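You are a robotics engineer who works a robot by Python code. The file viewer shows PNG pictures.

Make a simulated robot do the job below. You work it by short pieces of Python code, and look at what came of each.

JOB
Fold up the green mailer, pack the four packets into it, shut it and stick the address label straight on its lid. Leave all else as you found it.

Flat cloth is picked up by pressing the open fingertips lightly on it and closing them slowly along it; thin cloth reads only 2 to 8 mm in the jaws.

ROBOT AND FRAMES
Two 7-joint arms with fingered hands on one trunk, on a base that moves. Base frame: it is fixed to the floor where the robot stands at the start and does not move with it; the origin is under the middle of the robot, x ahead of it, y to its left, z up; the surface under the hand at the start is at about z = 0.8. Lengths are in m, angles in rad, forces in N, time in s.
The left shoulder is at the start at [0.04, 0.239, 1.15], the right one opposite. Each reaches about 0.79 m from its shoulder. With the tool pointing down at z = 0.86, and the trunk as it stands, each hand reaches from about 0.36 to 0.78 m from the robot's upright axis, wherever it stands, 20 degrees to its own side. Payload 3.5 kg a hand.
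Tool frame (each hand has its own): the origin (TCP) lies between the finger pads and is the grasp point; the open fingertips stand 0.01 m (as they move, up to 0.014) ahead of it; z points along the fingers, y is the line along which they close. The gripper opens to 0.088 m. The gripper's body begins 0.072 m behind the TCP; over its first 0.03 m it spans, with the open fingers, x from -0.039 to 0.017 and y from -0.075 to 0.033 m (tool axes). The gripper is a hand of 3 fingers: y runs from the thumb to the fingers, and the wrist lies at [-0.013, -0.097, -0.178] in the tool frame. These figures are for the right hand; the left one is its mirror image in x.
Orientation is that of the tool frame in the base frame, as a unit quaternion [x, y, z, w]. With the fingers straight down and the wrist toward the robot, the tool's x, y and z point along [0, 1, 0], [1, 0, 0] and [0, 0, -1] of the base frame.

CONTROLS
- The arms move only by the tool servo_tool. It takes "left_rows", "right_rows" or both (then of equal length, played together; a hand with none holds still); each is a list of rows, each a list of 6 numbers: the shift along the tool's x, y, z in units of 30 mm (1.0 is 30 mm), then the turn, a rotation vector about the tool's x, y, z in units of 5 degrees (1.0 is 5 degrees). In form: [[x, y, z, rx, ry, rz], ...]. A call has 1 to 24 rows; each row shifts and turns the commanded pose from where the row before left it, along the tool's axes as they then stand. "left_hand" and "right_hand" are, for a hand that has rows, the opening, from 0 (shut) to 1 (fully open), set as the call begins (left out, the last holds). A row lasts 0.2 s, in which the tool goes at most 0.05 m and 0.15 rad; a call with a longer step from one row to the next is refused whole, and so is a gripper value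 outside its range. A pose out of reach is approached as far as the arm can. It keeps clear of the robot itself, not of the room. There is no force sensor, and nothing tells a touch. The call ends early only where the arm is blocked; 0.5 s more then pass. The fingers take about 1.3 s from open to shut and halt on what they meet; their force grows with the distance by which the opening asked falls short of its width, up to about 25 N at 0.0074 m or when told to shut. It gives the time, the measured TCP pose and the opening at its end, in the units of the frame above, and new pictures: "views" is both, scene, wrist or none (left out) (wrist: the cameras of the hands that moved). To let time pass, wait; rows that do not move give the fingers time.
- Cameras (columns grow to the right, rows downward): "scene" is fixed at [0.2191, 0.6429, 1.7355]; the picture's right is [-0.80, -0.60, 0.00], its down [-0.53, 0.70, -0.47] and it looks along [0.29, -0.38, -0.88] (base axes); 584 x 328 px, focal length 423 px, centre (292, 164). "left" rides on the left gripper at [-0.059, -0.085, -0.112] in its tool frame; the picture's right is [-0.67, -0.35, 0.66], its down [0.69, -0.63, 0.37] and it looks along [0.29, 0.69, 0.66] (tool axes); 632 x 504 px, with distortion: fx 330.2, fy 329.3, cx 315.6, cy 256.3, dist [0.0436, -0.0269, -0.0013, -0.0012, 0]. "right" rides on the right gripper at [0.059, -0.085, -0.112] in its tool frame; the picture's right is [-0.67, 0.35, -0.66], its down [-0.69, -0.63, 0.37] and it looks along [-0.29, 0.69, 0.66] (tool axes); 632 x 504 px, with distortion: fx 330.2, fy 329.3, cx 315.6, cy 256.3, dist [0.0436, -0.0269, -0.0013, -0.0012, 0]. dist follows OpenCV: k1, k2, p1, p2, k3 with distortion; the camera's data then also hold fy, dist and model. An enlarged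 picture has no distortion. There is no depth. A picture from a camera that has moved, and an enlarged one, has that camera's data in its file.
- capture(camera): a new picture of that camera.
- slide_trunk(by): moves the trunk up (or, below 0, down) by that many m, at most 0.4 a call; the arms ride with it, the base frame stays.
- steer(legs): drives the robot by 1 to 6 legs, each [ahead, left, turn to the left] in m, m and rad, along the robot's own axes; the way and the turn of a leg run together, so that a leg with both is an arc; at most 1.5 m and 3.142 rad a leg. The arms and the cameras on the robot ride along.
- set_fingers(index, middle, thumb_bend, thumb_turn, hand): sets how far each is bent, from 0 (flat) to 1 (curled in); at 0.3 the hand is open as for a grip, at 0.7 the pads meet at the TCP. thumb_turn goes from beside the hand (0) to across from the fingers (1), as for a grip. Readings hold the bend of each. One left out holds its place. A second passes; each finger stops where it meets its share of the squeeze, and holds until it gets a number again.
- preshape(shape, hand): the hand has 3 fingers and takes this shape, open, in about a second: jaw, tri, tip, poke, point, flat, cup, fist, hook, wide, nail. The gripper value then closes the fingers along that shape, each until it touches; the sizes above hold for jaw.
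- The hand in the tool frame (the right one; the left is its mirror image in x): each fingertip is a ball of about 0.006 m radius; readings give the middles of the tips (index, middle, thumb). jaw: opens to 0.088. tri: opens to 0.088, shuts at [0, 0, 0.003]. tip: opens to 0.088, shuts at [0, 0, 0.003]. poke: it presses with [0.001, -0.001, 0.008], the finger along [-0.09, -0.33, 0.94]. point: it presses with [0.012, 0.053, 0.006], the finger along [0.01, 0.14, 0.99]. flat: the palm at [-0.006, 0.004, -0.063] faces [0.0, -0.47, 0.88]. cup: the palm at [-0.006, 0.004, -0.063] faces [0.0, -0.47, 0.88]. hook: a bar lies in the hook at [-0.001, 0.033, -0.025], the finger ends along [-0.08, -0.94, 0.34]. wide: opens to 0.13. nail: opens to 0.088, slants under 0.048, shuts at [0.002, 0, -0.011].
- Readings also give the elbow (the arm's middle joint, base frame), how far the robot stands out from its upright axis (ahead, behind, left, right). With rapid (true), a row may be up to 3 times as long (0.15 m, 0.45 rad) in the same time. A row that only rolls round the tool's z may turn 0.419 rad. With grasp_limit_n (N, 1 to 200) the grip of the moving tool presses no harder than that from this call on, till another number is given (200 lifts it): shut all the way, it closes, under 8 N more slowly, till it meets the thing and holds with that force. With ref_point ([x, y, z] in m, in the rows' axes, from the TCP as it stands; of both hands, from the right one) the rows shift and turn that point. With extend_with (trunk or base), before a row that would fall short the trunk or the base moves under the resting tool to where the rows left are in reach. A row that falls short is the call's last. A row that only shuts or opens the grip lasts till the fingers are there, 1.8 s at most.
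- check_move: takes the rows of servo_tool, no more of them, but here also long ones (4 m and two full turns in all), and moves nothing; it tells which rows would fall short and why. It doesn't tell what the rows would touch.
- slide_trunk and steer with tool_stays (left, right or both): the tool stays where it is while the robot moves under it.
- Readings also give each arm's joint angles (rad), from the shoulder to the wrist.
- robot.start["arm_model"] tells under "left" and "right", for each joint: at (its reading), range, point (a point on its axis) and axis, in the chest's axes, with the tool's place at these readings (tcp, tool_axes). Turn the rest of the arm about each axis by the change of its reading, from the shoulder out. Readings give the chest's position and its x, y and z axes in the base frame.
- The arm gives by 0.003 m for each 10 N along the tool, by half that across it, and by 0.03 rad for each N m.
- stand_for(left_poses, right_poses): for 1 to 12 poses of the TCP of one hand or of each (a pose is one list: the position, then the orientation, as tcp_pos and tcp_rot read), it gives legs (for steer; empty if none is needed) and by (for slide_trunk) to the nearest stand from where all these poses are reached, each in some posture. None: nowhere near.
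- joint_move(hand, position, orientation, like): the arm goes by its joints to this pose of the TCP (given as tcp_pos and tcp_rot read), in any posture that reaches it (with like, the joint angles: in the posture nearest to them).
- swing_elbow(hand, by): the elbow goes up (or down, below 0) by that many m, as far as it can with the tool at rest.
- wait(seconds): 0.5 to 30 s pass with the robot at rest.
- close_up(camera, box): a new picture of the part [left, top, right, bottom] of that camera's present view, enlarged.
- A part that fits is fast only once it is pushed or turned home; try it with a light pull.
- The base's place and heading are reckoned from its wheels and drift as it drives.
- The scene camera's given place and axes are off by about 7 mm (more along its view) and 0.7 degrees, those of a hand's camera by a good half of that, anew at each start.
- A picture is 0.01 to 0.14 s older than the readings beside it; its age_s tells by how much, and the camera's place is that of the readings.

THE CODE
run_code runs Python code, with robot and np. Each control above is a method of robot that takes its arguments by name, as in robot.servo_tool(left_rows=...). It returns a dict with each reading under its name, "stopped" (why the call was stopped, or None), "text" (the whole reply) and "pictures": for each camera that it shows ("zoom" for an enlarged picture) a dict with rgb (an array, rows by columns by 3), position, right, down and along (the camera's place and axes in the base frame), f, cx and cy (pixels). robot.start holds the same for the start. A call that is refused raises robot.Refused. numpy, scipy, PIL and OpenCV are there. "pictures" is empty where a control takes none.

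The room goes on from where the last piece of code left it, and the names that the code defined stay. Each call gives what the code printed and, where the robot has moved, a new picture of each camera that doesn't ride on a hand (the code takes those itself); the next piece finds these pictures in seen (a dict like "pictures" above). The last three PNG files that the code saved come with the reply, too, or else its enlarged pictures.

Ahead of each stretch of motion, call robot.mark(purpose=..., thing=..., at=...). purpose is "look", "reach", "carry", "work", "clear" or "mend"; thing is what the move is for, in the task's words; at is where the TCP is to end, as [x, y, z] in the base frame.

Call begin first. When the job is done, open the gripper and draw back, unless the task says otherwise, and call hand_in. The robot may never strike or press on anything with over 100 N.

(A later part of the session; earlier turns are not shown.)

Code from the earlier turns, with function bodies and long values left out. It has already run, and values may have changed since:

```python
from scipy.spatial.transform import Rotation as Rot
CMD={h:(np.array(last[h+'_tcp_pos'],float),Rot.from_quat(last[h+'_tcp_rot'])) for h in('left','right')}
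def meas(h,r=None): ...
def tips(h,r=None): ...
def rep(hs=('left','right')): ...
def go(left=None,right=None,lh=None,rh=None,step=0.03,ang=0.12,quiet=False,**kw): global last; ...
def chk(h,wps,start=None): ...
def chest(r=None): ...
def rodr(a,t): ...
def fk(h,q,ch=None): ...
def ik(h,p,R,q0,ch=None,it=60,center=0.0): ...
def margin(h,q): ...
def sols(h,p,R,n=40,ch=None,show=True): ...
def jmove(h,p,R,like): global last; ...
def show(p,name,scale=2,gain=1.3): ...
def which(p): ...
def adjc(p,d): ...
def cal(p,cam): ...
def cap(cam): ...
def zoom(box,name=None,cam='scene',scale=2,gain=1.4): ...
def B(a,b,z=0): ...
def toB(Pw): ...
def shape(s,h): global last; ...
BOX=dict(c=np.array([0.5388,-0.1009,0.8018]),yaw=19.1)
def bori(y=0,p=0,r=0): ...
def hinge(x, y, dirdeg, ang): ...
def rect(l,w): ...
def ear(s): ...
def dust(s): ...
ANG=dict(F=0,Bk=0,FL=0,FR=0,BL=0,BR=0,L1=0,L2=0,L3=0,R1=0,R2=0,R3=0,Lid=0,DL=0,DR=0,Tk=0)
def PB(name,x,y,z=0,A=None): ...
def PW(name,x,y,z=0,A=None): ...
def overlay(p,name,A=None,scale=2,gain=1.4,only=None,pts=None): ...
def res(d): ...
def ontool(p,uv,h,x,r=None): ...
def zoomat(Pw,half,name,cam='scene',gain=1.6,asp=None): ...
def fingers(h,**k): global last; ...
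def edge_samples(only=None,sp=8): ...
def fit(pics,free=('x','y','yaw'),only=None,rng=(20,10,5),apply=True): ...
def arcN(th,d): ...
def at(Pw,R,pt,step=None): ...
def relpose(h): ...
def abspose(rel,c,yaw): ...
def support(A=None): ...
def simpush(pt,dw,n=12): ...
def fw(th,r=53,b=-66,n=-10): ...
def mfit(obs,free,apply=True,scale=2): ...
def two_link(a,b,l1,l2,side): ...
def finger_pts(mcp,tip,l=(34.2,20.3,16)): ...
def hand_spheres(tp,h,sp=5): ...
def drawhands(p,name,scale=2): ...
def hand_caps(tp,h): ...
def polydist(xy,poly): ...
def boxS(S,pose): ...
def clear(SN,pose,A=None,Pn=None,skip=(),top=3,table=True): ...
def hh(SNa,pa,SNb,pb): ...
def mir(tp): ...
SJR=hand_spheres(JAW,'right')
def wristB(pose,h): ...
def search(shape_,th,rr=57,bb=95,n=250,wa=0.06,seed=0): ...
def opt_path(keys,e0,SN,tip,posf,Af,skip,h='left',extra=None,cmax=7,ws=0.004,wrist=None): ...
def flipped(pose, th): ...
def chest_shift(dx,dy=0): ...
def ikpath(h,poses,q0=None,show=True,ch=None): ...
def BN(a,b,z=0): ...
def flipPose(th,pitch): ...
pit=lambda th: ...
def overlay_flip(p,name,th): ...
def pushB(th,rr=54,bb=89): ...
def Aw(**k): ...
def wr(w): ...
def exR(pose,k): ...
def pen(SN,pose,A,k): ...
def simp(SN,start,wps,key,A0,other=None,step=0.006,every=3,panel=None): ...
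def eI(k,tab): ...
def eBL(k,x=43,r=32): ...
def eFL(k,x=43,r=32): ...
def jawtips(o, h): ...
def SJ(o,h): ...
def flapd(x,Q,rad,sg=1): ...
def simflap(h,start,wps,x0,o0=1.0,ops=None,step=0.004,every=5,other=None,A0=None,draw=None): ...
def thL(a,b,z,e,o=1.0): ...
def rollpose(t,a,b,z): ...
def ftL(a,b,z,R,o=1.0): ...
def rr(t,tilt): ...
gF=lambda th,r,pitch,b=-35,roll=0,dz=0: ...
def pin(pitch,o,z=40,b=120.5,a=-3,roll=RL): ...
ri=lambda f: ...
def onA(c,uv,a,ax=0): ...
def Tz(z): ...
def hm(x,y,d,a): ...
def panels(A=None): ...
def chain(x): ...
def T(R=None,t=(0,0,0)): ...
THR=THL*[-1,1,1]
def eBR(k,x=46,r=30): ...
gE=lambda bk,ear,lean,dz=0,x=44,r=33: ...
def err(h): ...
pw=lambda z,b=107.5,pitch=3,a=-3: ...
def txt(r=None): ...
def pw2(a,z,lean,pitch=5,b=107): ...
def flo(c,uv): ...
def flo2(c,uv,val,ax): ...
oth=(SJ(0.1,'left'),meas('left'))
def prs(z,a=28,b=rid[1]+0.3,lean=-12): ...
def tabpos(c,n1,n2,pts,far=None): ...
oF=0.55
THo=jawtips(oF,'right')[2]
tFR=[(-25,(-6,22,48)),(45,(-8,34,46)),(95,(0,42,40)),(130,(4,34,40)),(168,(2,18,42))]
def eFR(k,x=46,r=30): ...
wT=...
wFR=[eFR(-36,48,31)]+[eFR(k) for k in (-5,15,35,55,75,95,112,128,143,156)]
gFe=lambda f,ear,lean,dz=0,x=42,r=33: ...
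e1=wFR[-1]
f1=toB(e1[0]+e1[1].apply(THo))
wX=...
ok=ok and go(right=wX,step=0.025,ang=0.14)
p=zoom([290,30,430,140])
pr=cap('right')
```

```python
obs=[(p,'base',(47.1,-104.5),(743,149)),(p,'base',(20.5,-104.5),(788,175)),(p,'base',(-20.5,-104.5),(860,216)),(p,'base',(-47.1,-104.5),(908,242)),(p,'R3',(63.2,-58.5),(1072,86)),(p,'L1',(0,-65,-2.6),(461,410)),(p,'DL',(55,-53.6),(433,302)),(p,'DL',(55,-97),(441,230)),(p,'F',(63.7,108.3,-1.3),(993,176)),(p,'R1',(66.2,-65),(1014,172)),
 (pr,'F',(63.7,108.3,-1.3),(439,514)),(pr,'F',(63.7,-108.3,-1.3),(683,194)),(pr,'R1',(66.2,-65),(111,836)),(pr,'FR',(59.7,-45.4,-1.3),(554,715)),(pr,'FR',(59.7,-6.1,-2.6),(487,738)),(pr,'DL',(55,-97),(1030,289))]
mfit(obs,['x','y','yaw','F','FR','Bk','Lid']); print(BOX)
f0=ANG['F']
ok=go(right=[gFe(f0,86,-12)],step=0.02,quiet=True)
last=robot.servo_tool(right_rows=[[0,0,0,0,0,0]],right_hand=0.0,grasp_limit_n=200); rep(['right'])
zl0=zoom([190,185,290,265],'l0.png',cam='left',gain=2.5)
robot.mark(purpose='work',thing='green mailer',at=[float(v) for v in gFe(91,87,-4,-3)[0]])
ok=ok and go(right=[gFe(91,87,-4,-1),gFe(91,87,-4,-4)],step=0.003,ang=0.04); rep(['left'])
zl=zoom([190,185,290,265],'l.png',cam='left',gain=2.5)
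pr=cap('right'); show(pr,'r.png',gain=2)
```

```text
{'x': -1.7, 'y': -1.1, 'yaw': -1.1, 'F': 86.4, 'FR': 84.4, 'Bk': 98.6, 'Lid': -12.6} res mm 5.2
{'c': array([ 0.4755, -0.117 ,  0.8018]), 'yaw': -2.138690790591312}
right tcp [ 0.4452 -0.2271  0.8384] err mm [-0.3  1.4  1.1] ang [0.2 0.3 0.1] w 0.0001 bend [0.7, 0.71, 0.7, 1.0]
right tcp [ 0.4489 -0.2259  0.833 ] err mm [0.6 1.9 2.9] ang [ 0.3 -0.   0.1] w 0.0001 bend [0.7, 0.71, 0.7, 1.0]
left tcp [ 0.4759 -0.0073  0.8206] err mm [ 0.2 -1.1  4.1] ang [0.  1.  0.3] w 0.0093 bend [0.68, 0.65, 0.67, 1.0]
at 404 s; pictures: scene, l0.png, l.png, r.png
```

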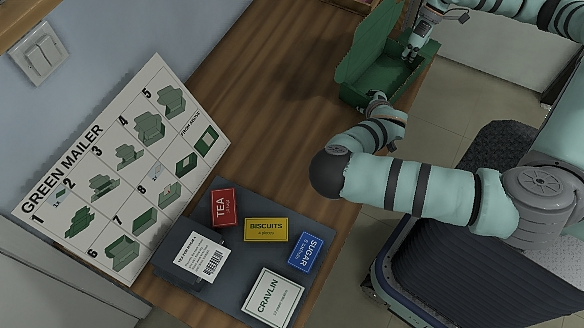

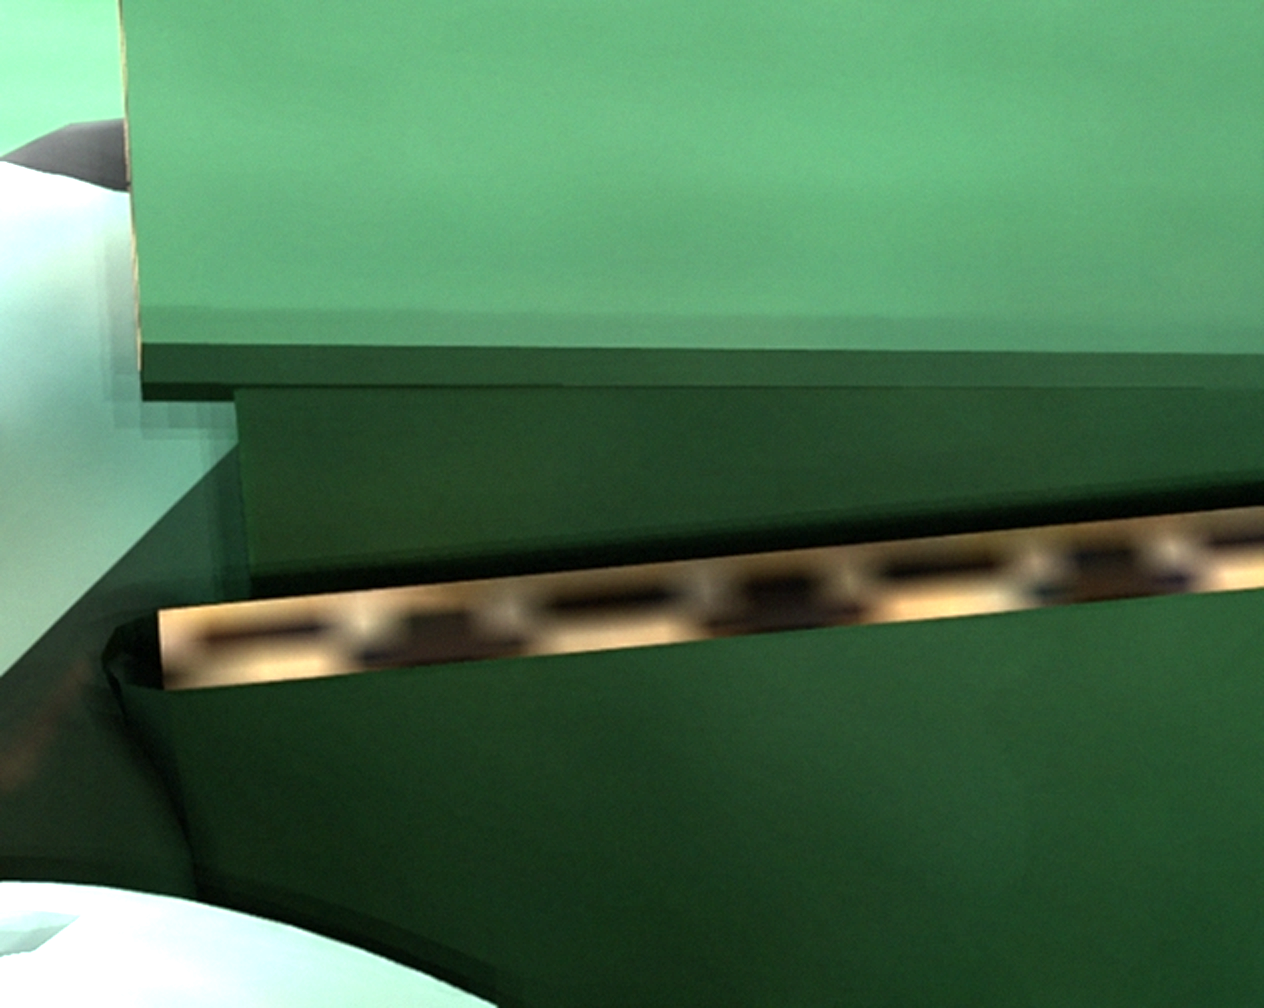

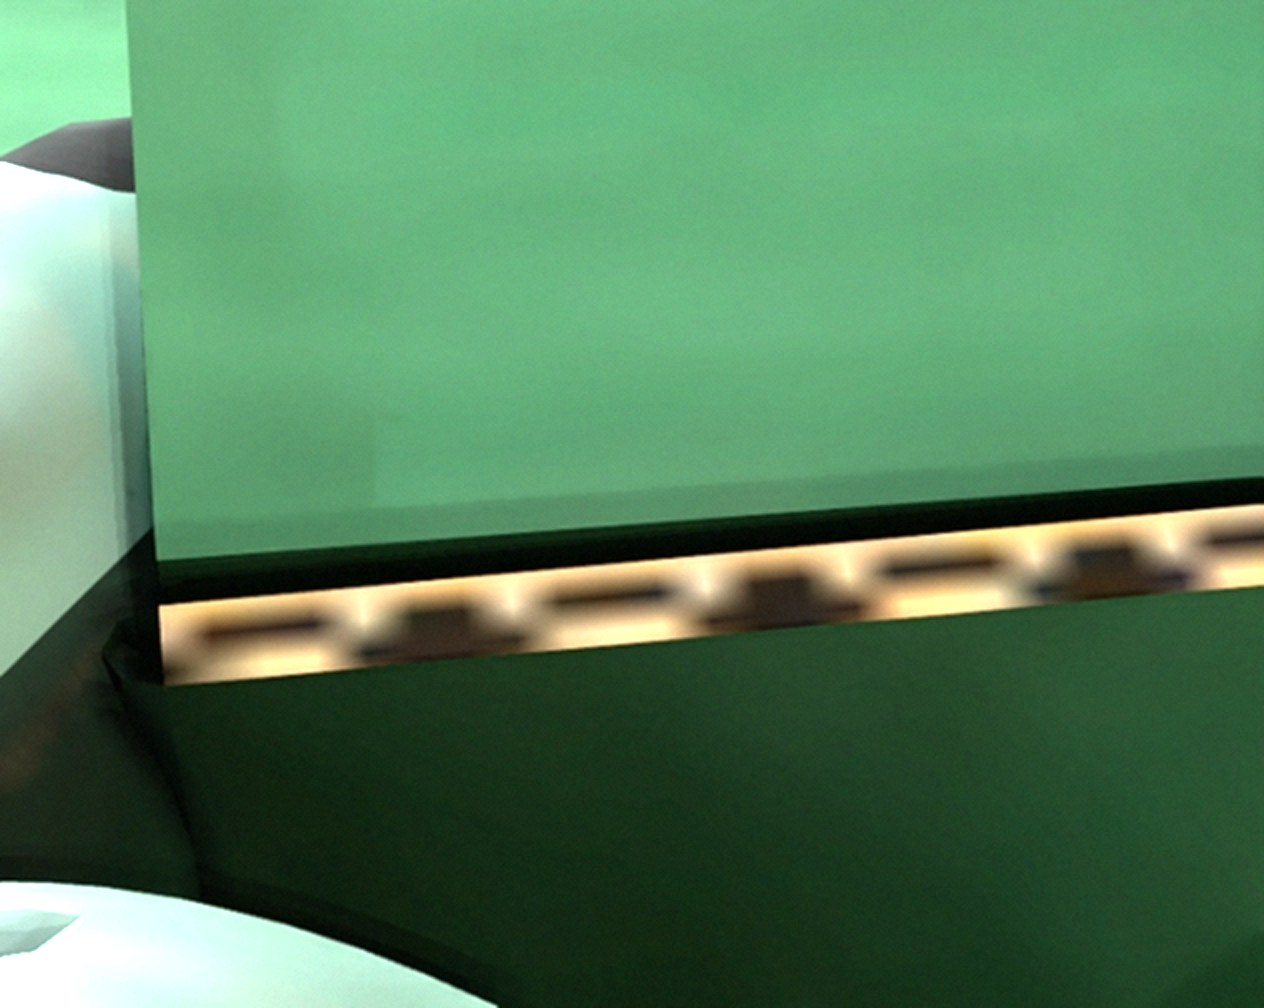

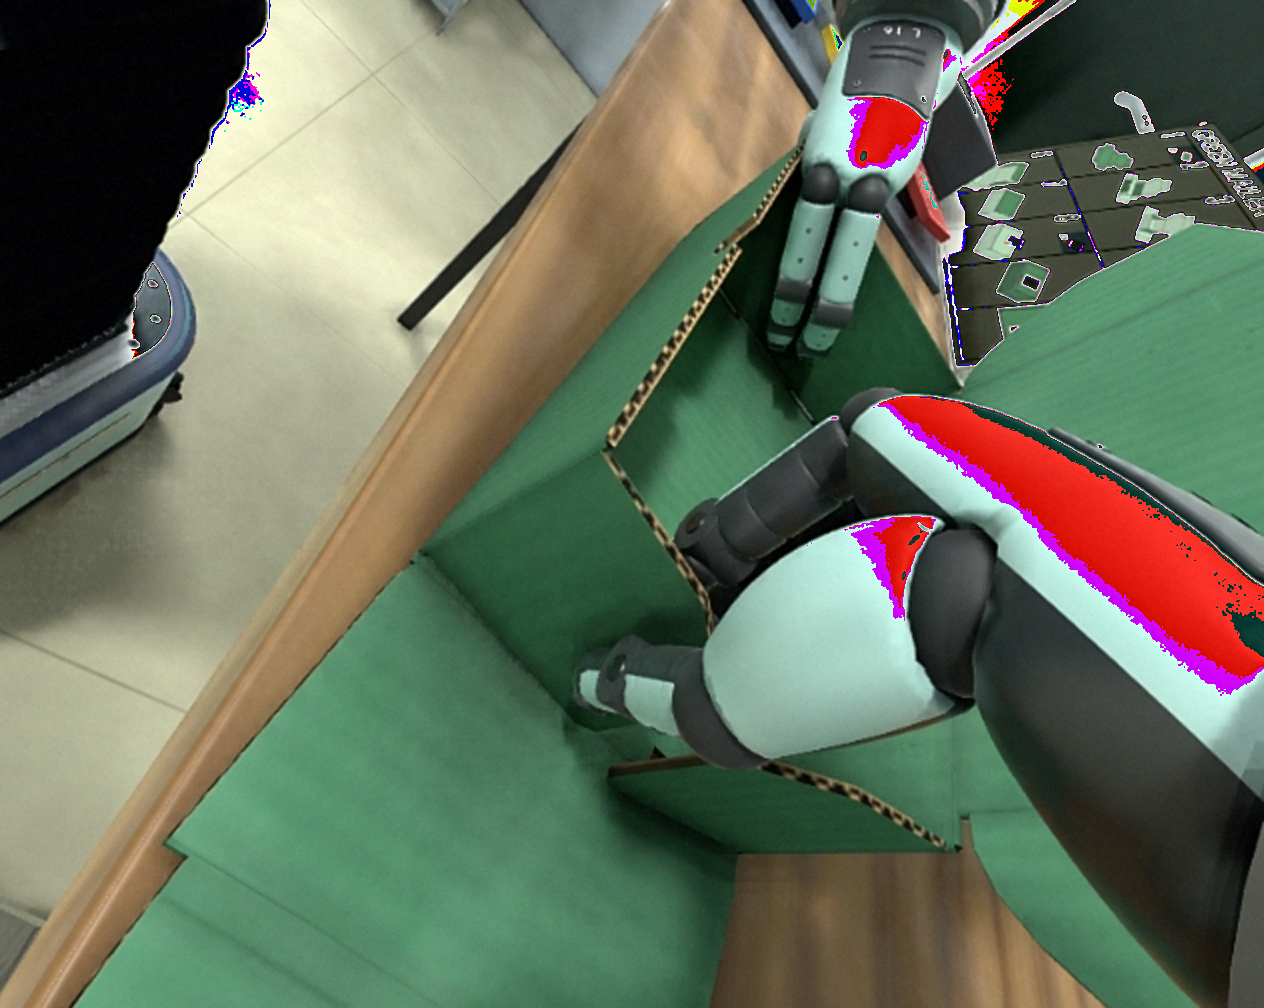

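```python
za=zoom([350,130,430,220],'r2.png',cam='right',gain=5.0)
zb=zoom([455,160,505,205],'r.png',cam='right',gain=2.5)
```

```text
at 404 s; pictures: r2.png, r.png
```

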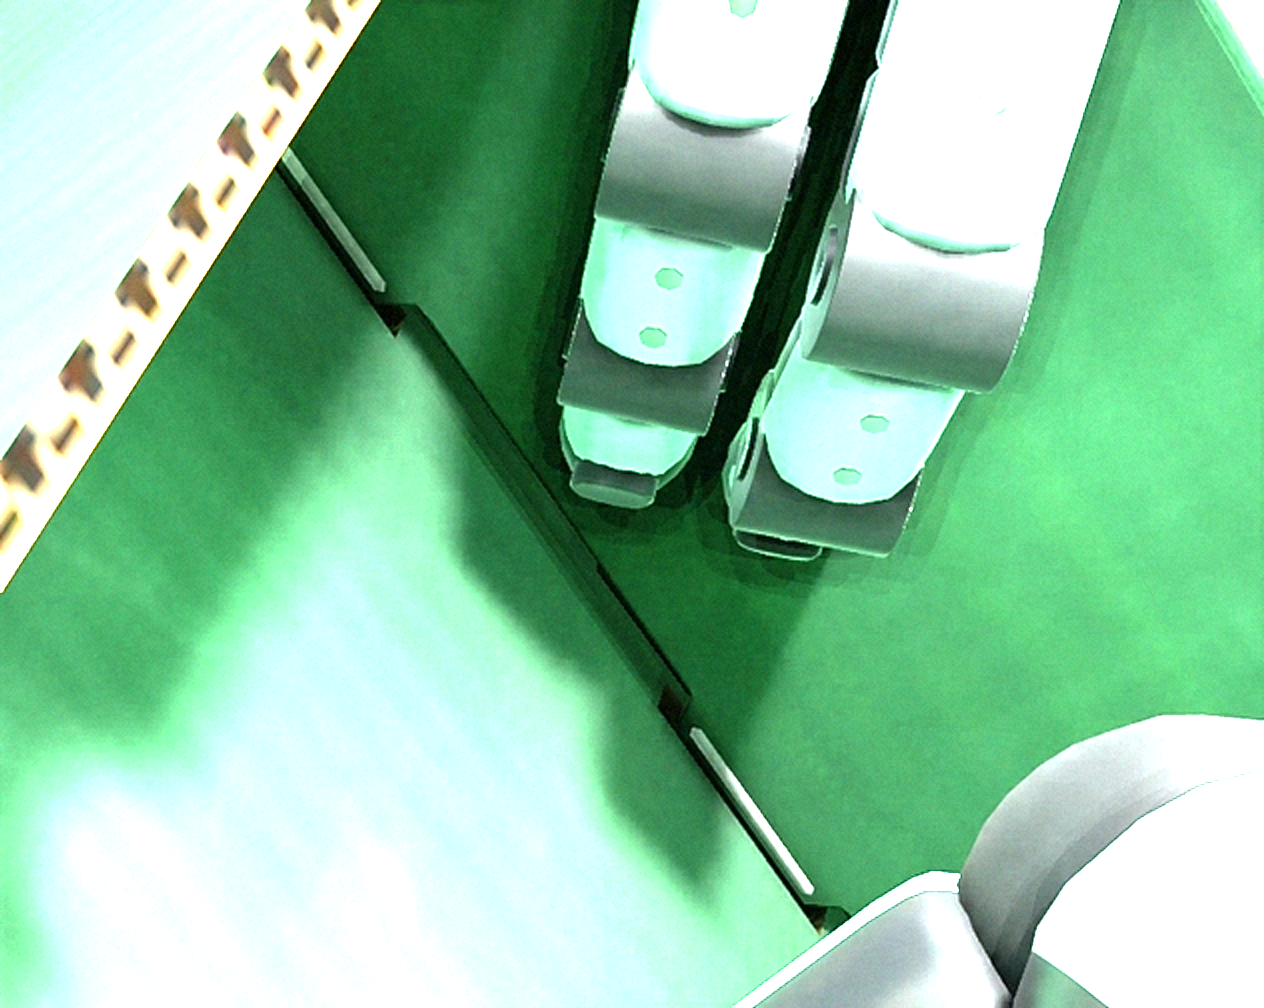

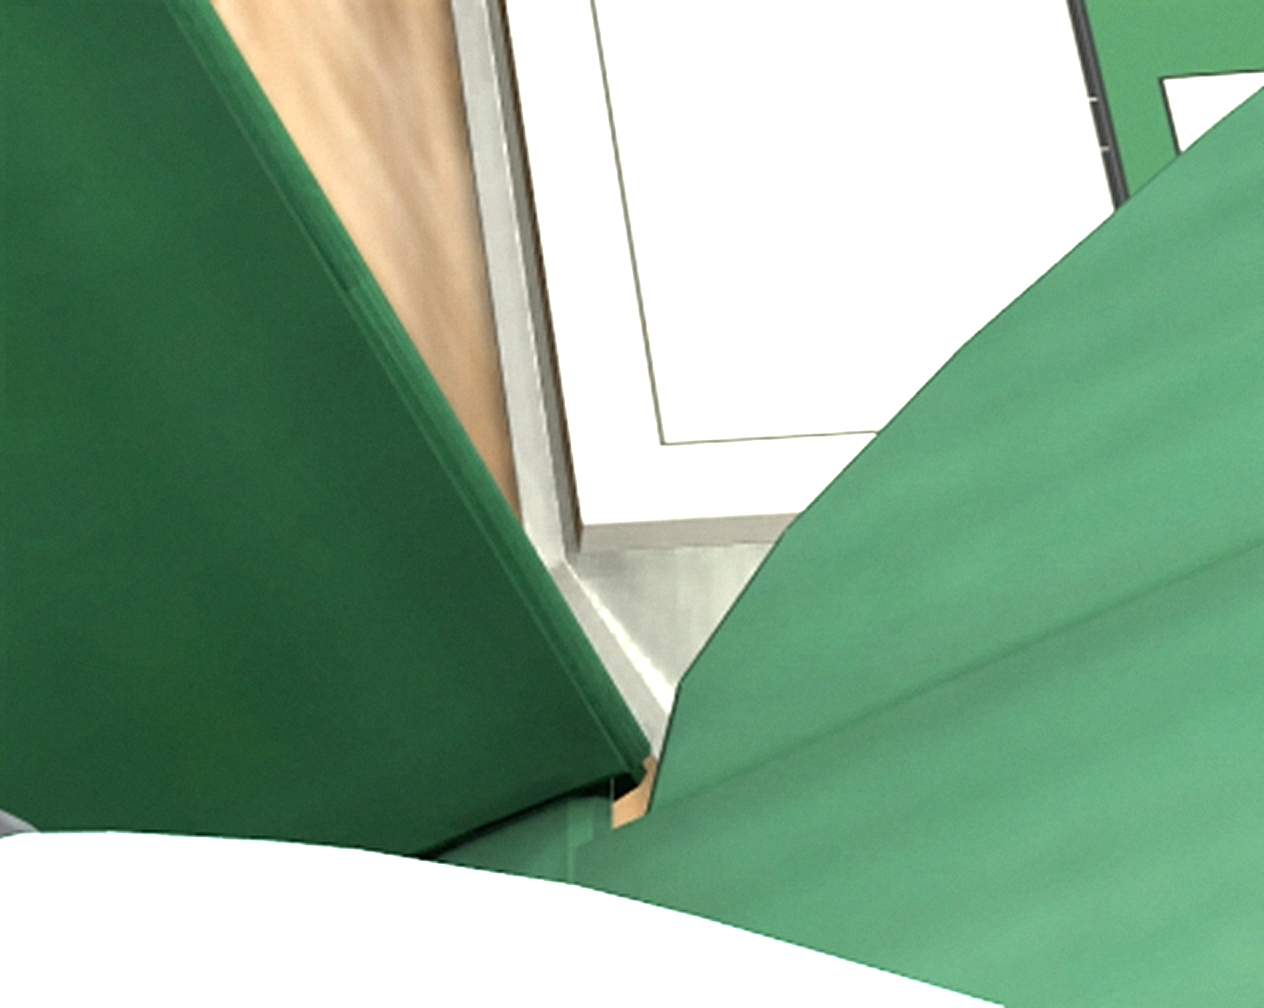

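```python
pm,Rm=meas('left'); pc,Rc=CMD['left']; print(toB(pm))
ax=Rm.apply([0,1,0])
Rn=Rot.from_rotvec(ax*np.radians(-1.0))*Rc; print(Rc.apply([0,0,1]),Rn.apply([0,0,1]))
if Rn.apply([0,0,1])[2]>Rc.apply([0,0,1])[2]: Rn=Rot.from_rotvec(ax*np.radians(1.0))*Rc
robot.mark(purpose='work',thing='green mailer',at=[float(v) for v in pc+[0,0,-0.008]])
go(left=[(pc+[0.0005,0,-0.008],Rn)],step=0.003,grasp_limit_n=6,lh=0.0); txt(); print(toB(tips('left')).round(1).tolist())
za=zoom([350,130,430,220],'r2.png',cam='right',gain=5.0)
zl=zoom([190,185,290,265],'l.png',cam='left',gain=3.5)
```

```text
[ -3.7236 109.6272  18.8   ]
[ 0.6694 -0.0116 -0.7428] [ 0.6564 -0.0137 -0.7543]
left tcp [ 0.4745 -0.008   0.8189] err mm [-1.7 -1.8 10.4] ang [-0.1  1.6 -0. ] w 0.0087 bend [0.68, 0.65, 0.68, 1.0]
[[-6.3, 99.6, 12.8], [4.7, 98.1, 21.9], [-3.1, 117.3, 16.6]]
at 405 s; pictures: scene, r2.png, l.png
```

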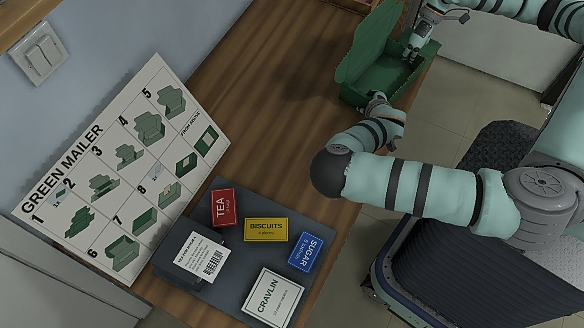

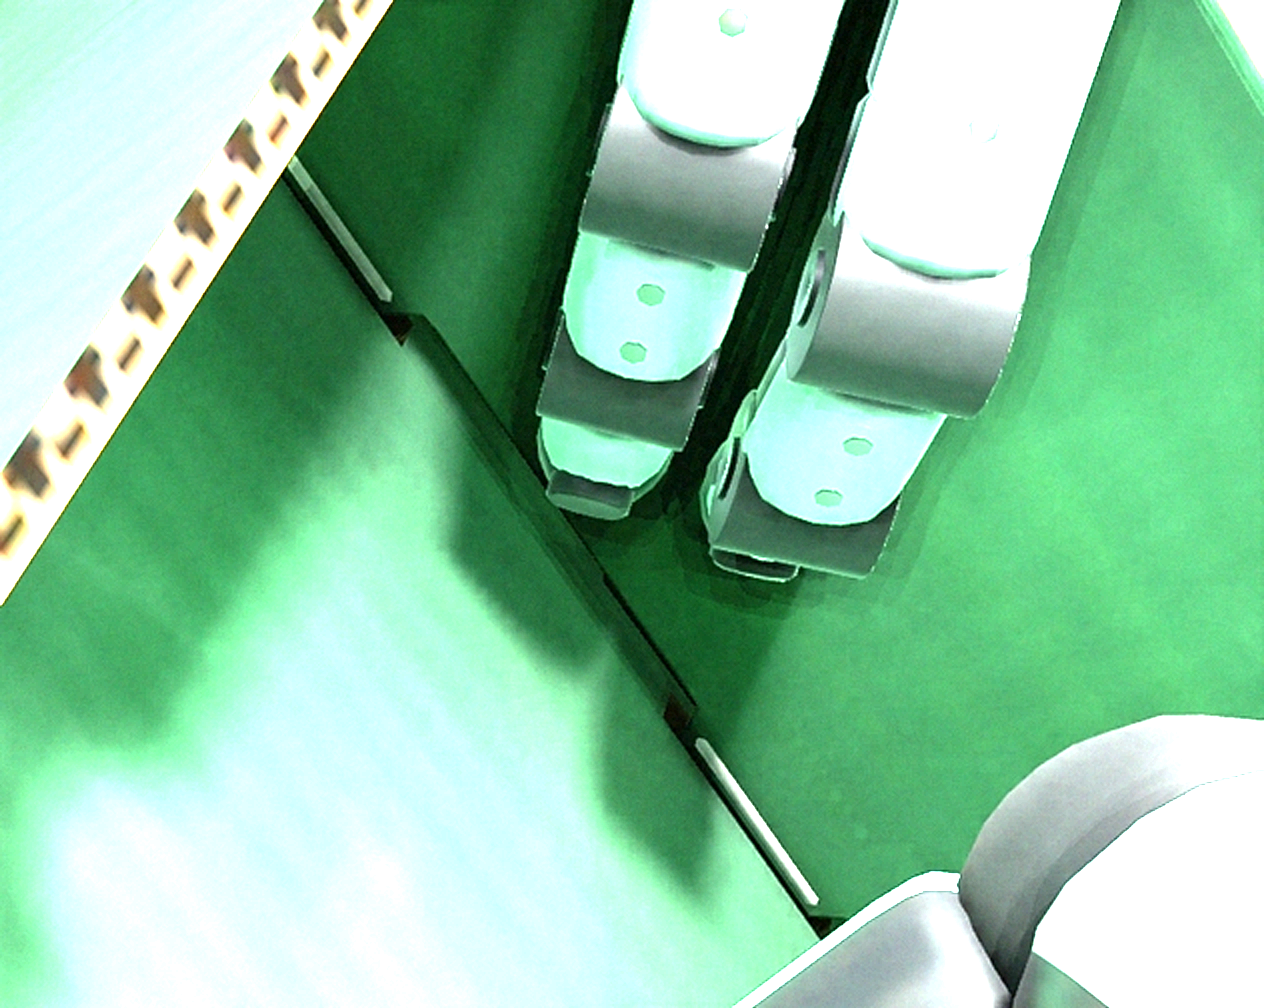

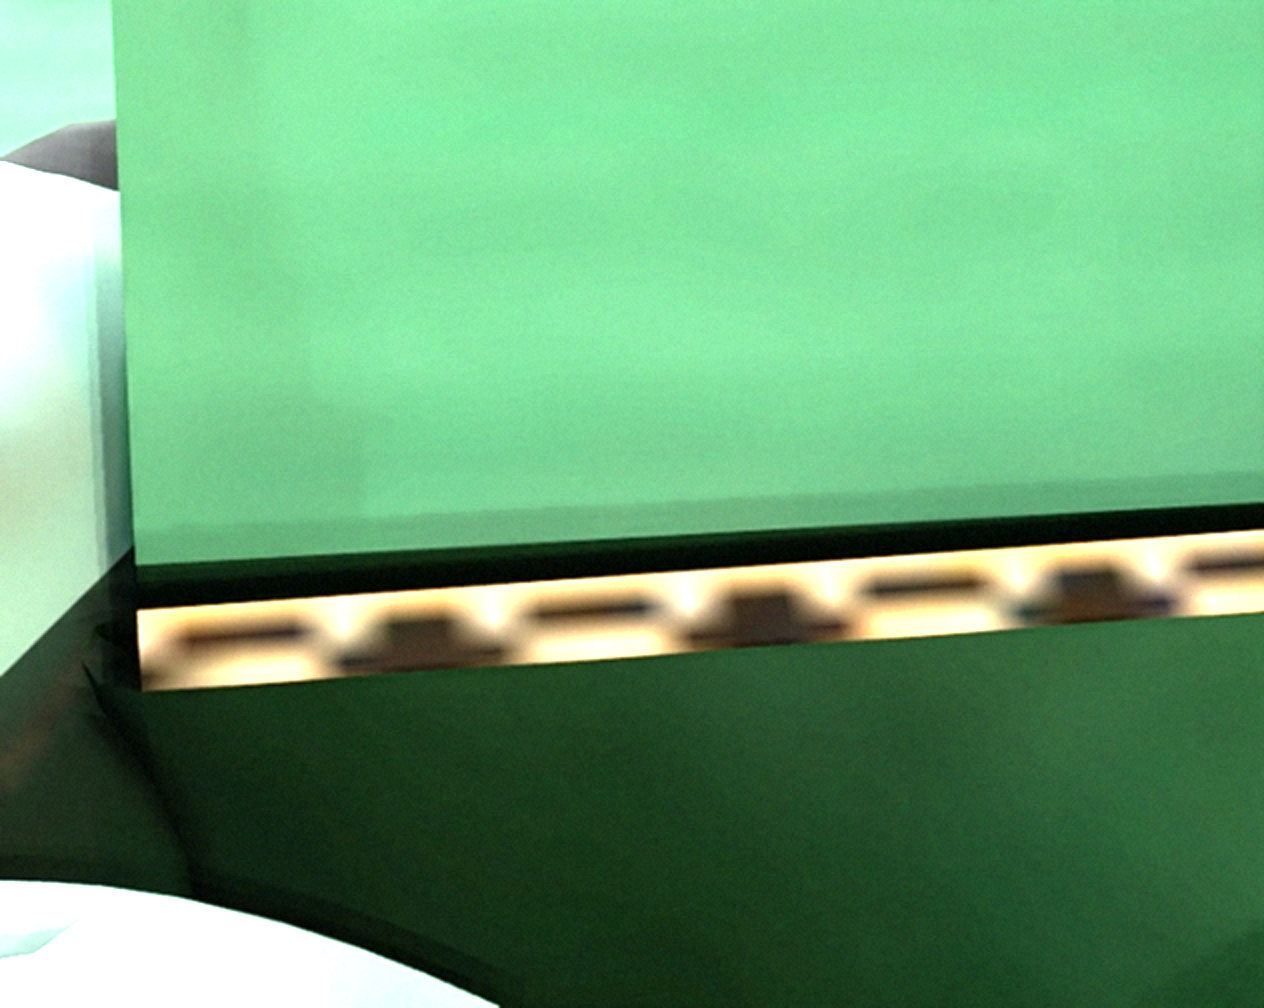

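```python
import inspect
print(rep() if 'rep' in globals() else '')
print(BOX, ANG)
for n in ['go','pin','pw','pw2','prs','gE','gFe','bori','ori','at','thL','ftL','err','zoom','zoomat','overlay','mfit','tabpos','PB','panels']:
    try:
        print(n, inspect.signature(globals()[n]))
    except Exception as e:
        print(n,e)
p=cap('left'); show(p,'l.png') if False else None
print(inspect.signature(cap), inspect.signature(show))
```

```text
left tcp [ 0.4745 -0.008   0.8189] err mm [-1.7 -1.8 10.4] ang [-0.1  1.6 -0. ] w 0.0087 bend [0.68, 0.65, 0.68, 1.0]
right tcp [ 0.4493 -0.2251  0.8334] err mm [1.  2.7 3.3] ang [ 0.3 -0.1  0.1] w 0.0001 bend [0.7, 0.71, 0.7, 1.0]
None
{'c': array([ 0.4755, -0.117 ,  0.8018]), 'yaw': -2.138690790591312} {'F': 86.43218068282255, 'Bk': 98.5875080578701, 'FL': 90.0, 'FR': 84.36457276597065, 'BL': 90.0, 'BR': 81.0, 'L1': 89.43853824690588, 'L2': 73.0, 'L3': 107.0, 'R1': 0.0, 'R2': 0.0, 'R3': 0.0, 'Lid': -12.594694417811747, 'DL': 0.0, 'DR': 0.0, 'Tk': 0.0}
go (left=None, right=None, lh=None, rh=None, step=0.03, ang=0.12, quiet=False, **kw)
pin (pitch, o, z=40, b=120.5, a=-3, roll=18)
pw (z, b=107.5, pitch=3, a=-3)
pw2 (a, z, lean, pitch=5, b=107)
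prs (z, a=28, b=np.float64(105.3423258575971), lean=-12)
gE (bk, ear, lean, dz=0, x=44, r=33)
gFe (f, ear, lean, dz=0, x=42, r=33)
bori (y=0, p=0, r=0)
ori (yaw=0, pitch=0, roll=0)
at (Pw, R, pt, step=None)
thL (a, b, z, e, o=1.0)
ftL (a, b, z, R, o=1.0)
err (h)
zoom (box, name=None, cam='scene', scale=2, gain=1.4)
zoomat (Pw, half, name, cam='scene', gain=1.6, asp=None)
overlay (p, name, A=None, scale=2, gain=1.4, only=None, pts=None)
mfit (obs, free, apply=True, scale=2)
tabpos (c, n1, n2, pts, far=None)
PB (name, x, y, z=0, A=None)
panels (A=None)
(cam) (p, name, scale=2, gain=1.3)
at 405 s; pictures: none, as the robot has not moved
```

```python
ANG['Bk']=91;ANG['Lid']=-3;ANG['F']=89.5
z=zoom([260,0,460,170],'s.png')
p=cap('left'); show(p,'l.png')
p=cap('right'); show(p,'r.png')
```

```text
at 405 s; pictures: s.png, l.png, r.png
```

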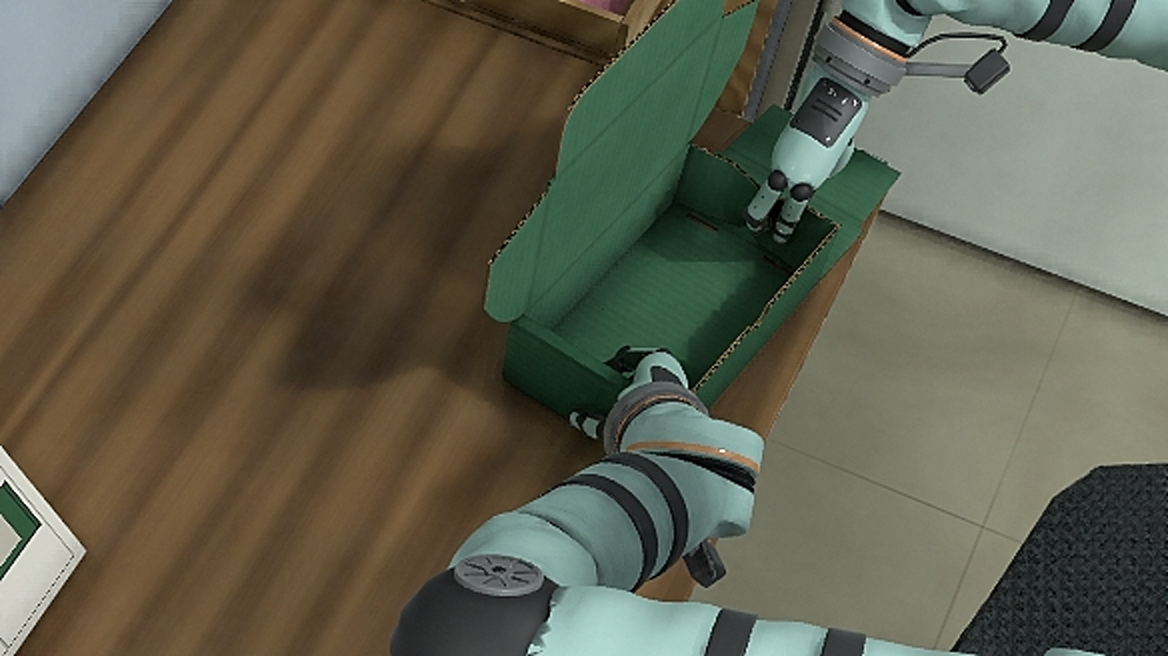

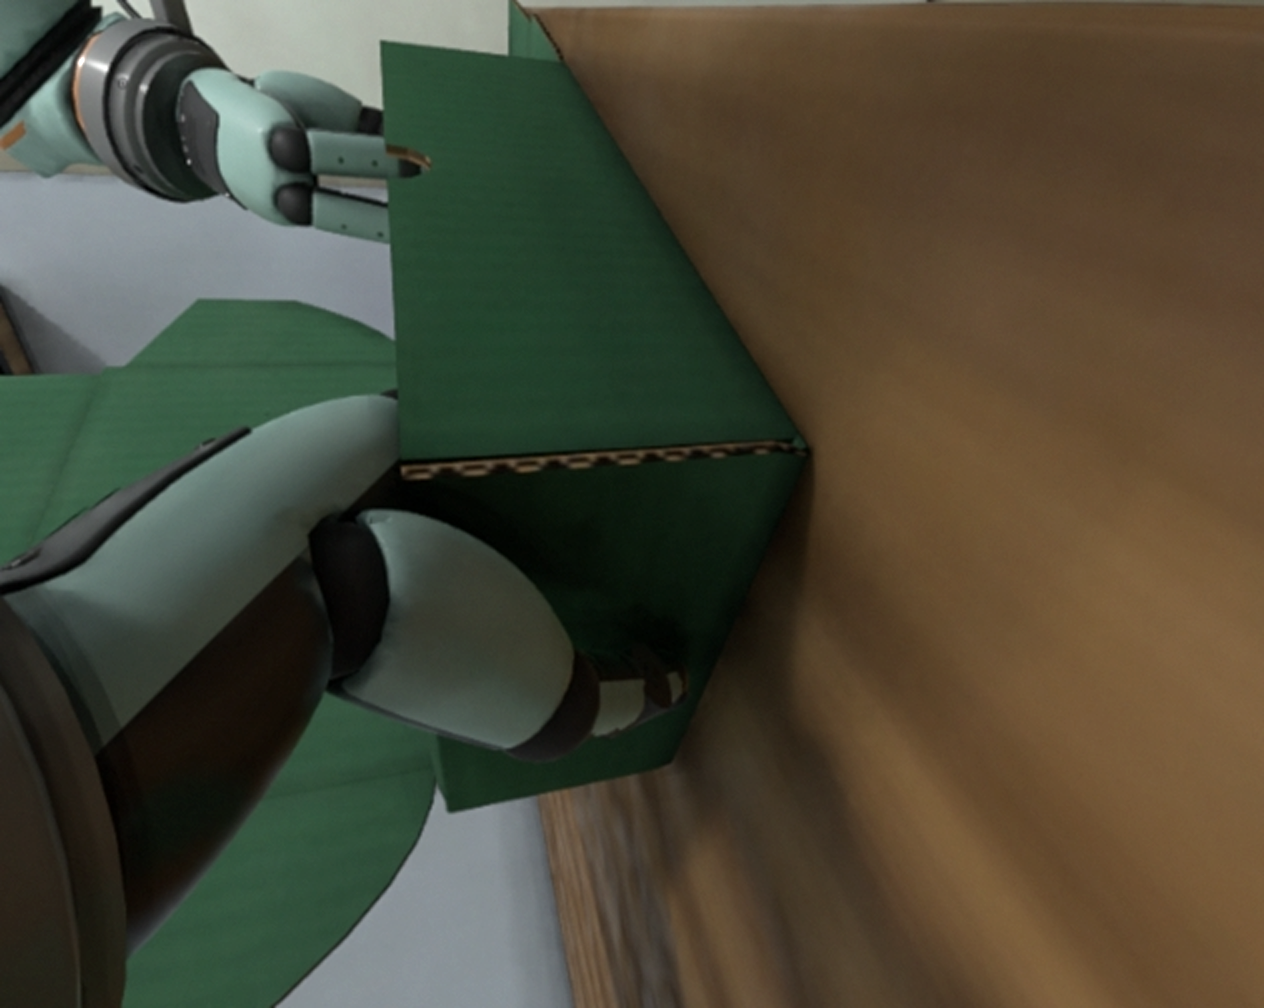

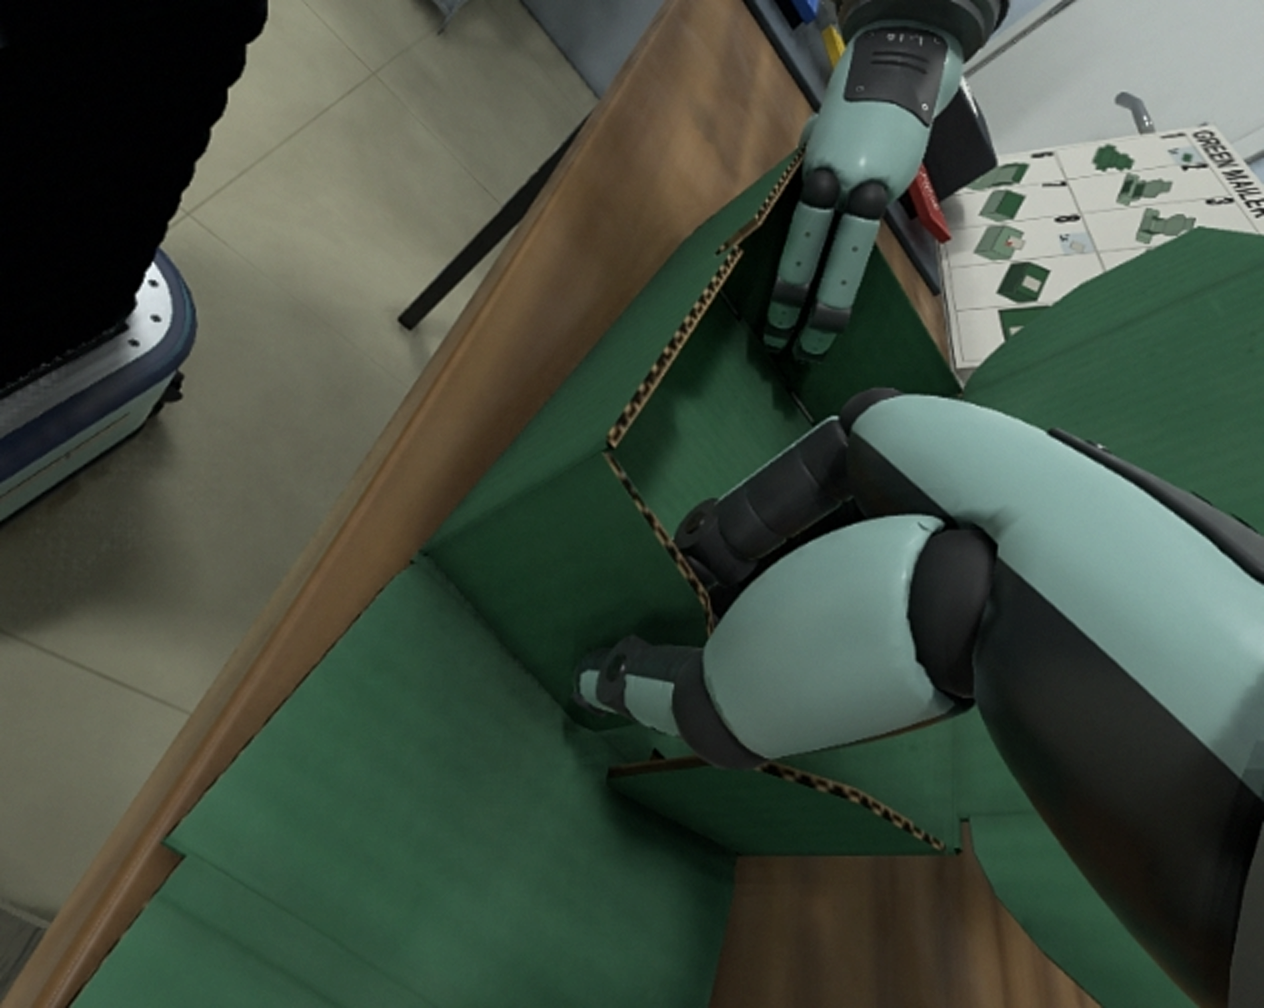

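```python
z1=zoom([340,130,440,230],'a.png','right',gain=3.0)
z2=zoom([470,50,632,190],'b.png','right',gain=1.2)
```

```text
at 405 s; pictures: a.png, b.png
```

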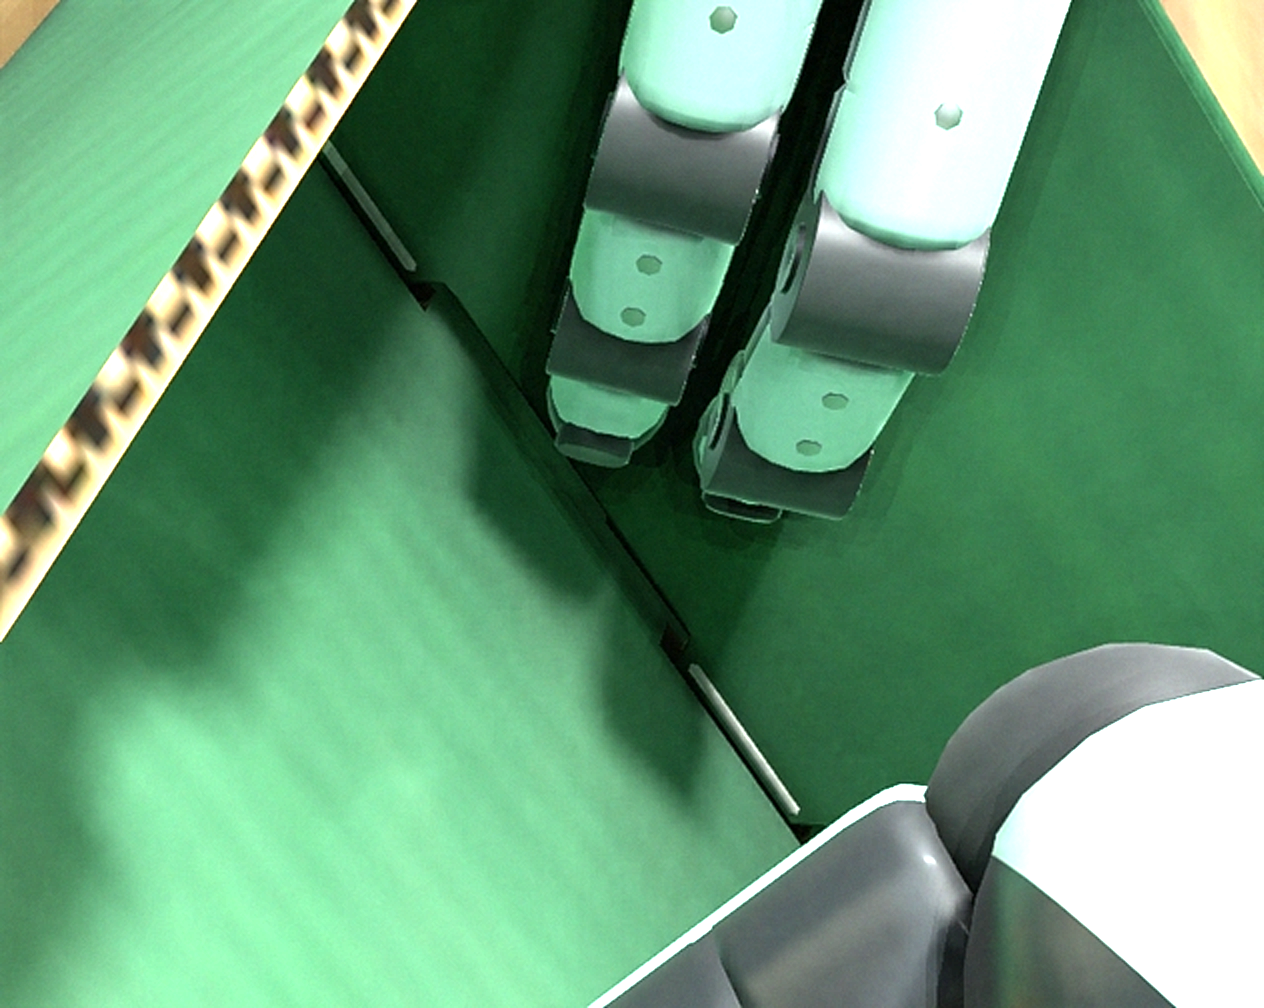

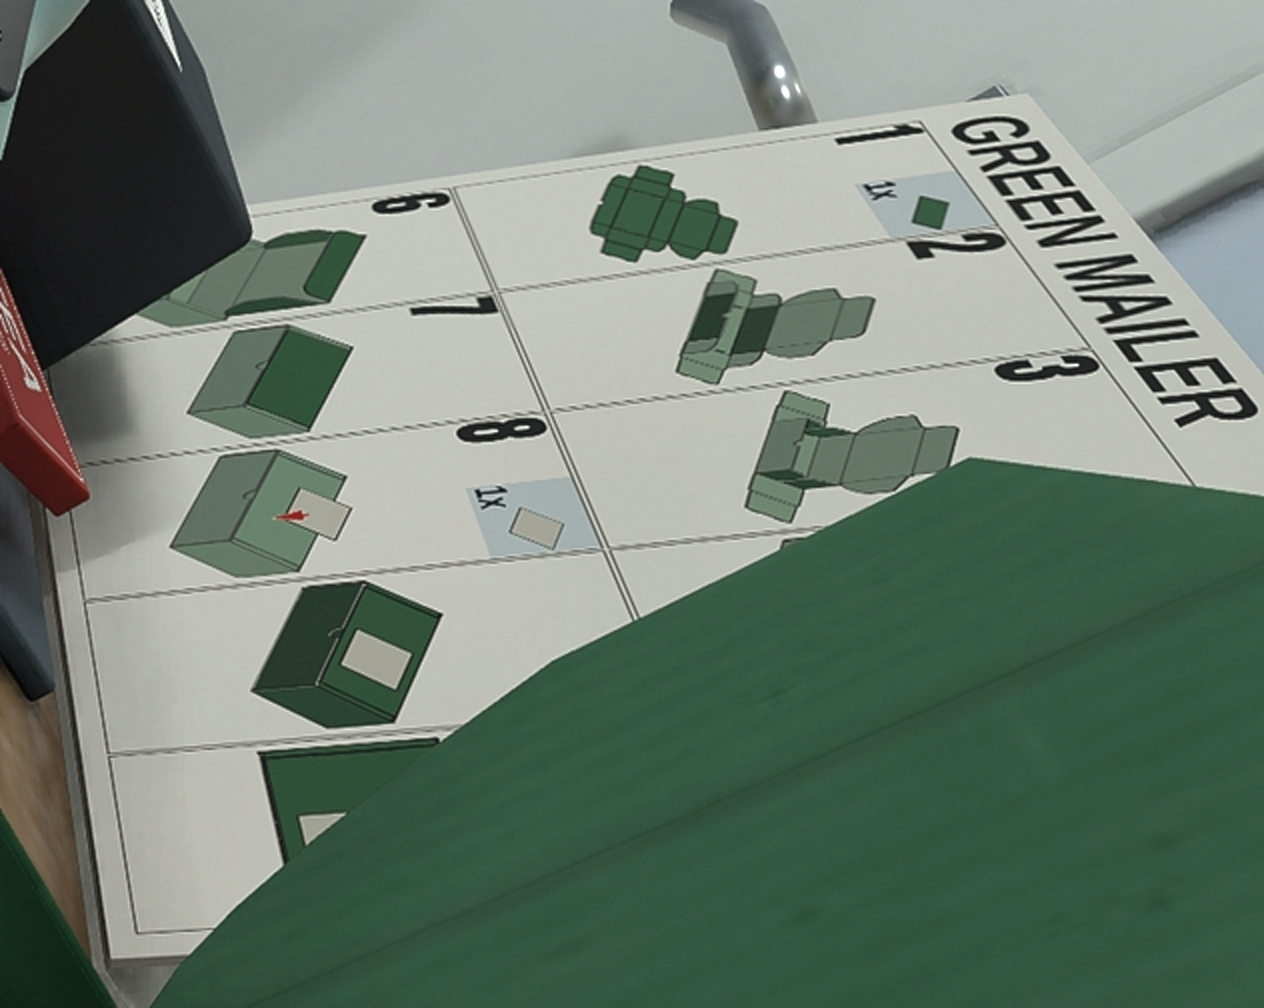

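```python
robot.mark(purpose='work',thing='left side wall of the mailer: press tabs home',at=[0.4745,-0.008,0.819])
p0,R0_=CMD['left']
go(left=[(p0+[0,0,0.002],R0_),(p0+[0,0,0.002],R0_),(p0+[0,0,0.002],R0_)],lh=0.16)
txt()
z1b=zoom([340,130,440,230],'a.png','right',gain=3.0)
z=zoom([290,30,430,140],'s.png')
```

```text
left tcp [ 0.4745 -0.0082  0.8187] err mm [-1.7 -2.   8.2] ang [0.  1.7 0. ] w 0.0116 bend [0.66, 0.63, 0.66, 1.0]
at 406 s; pictures: scene, a.png, s.png
```

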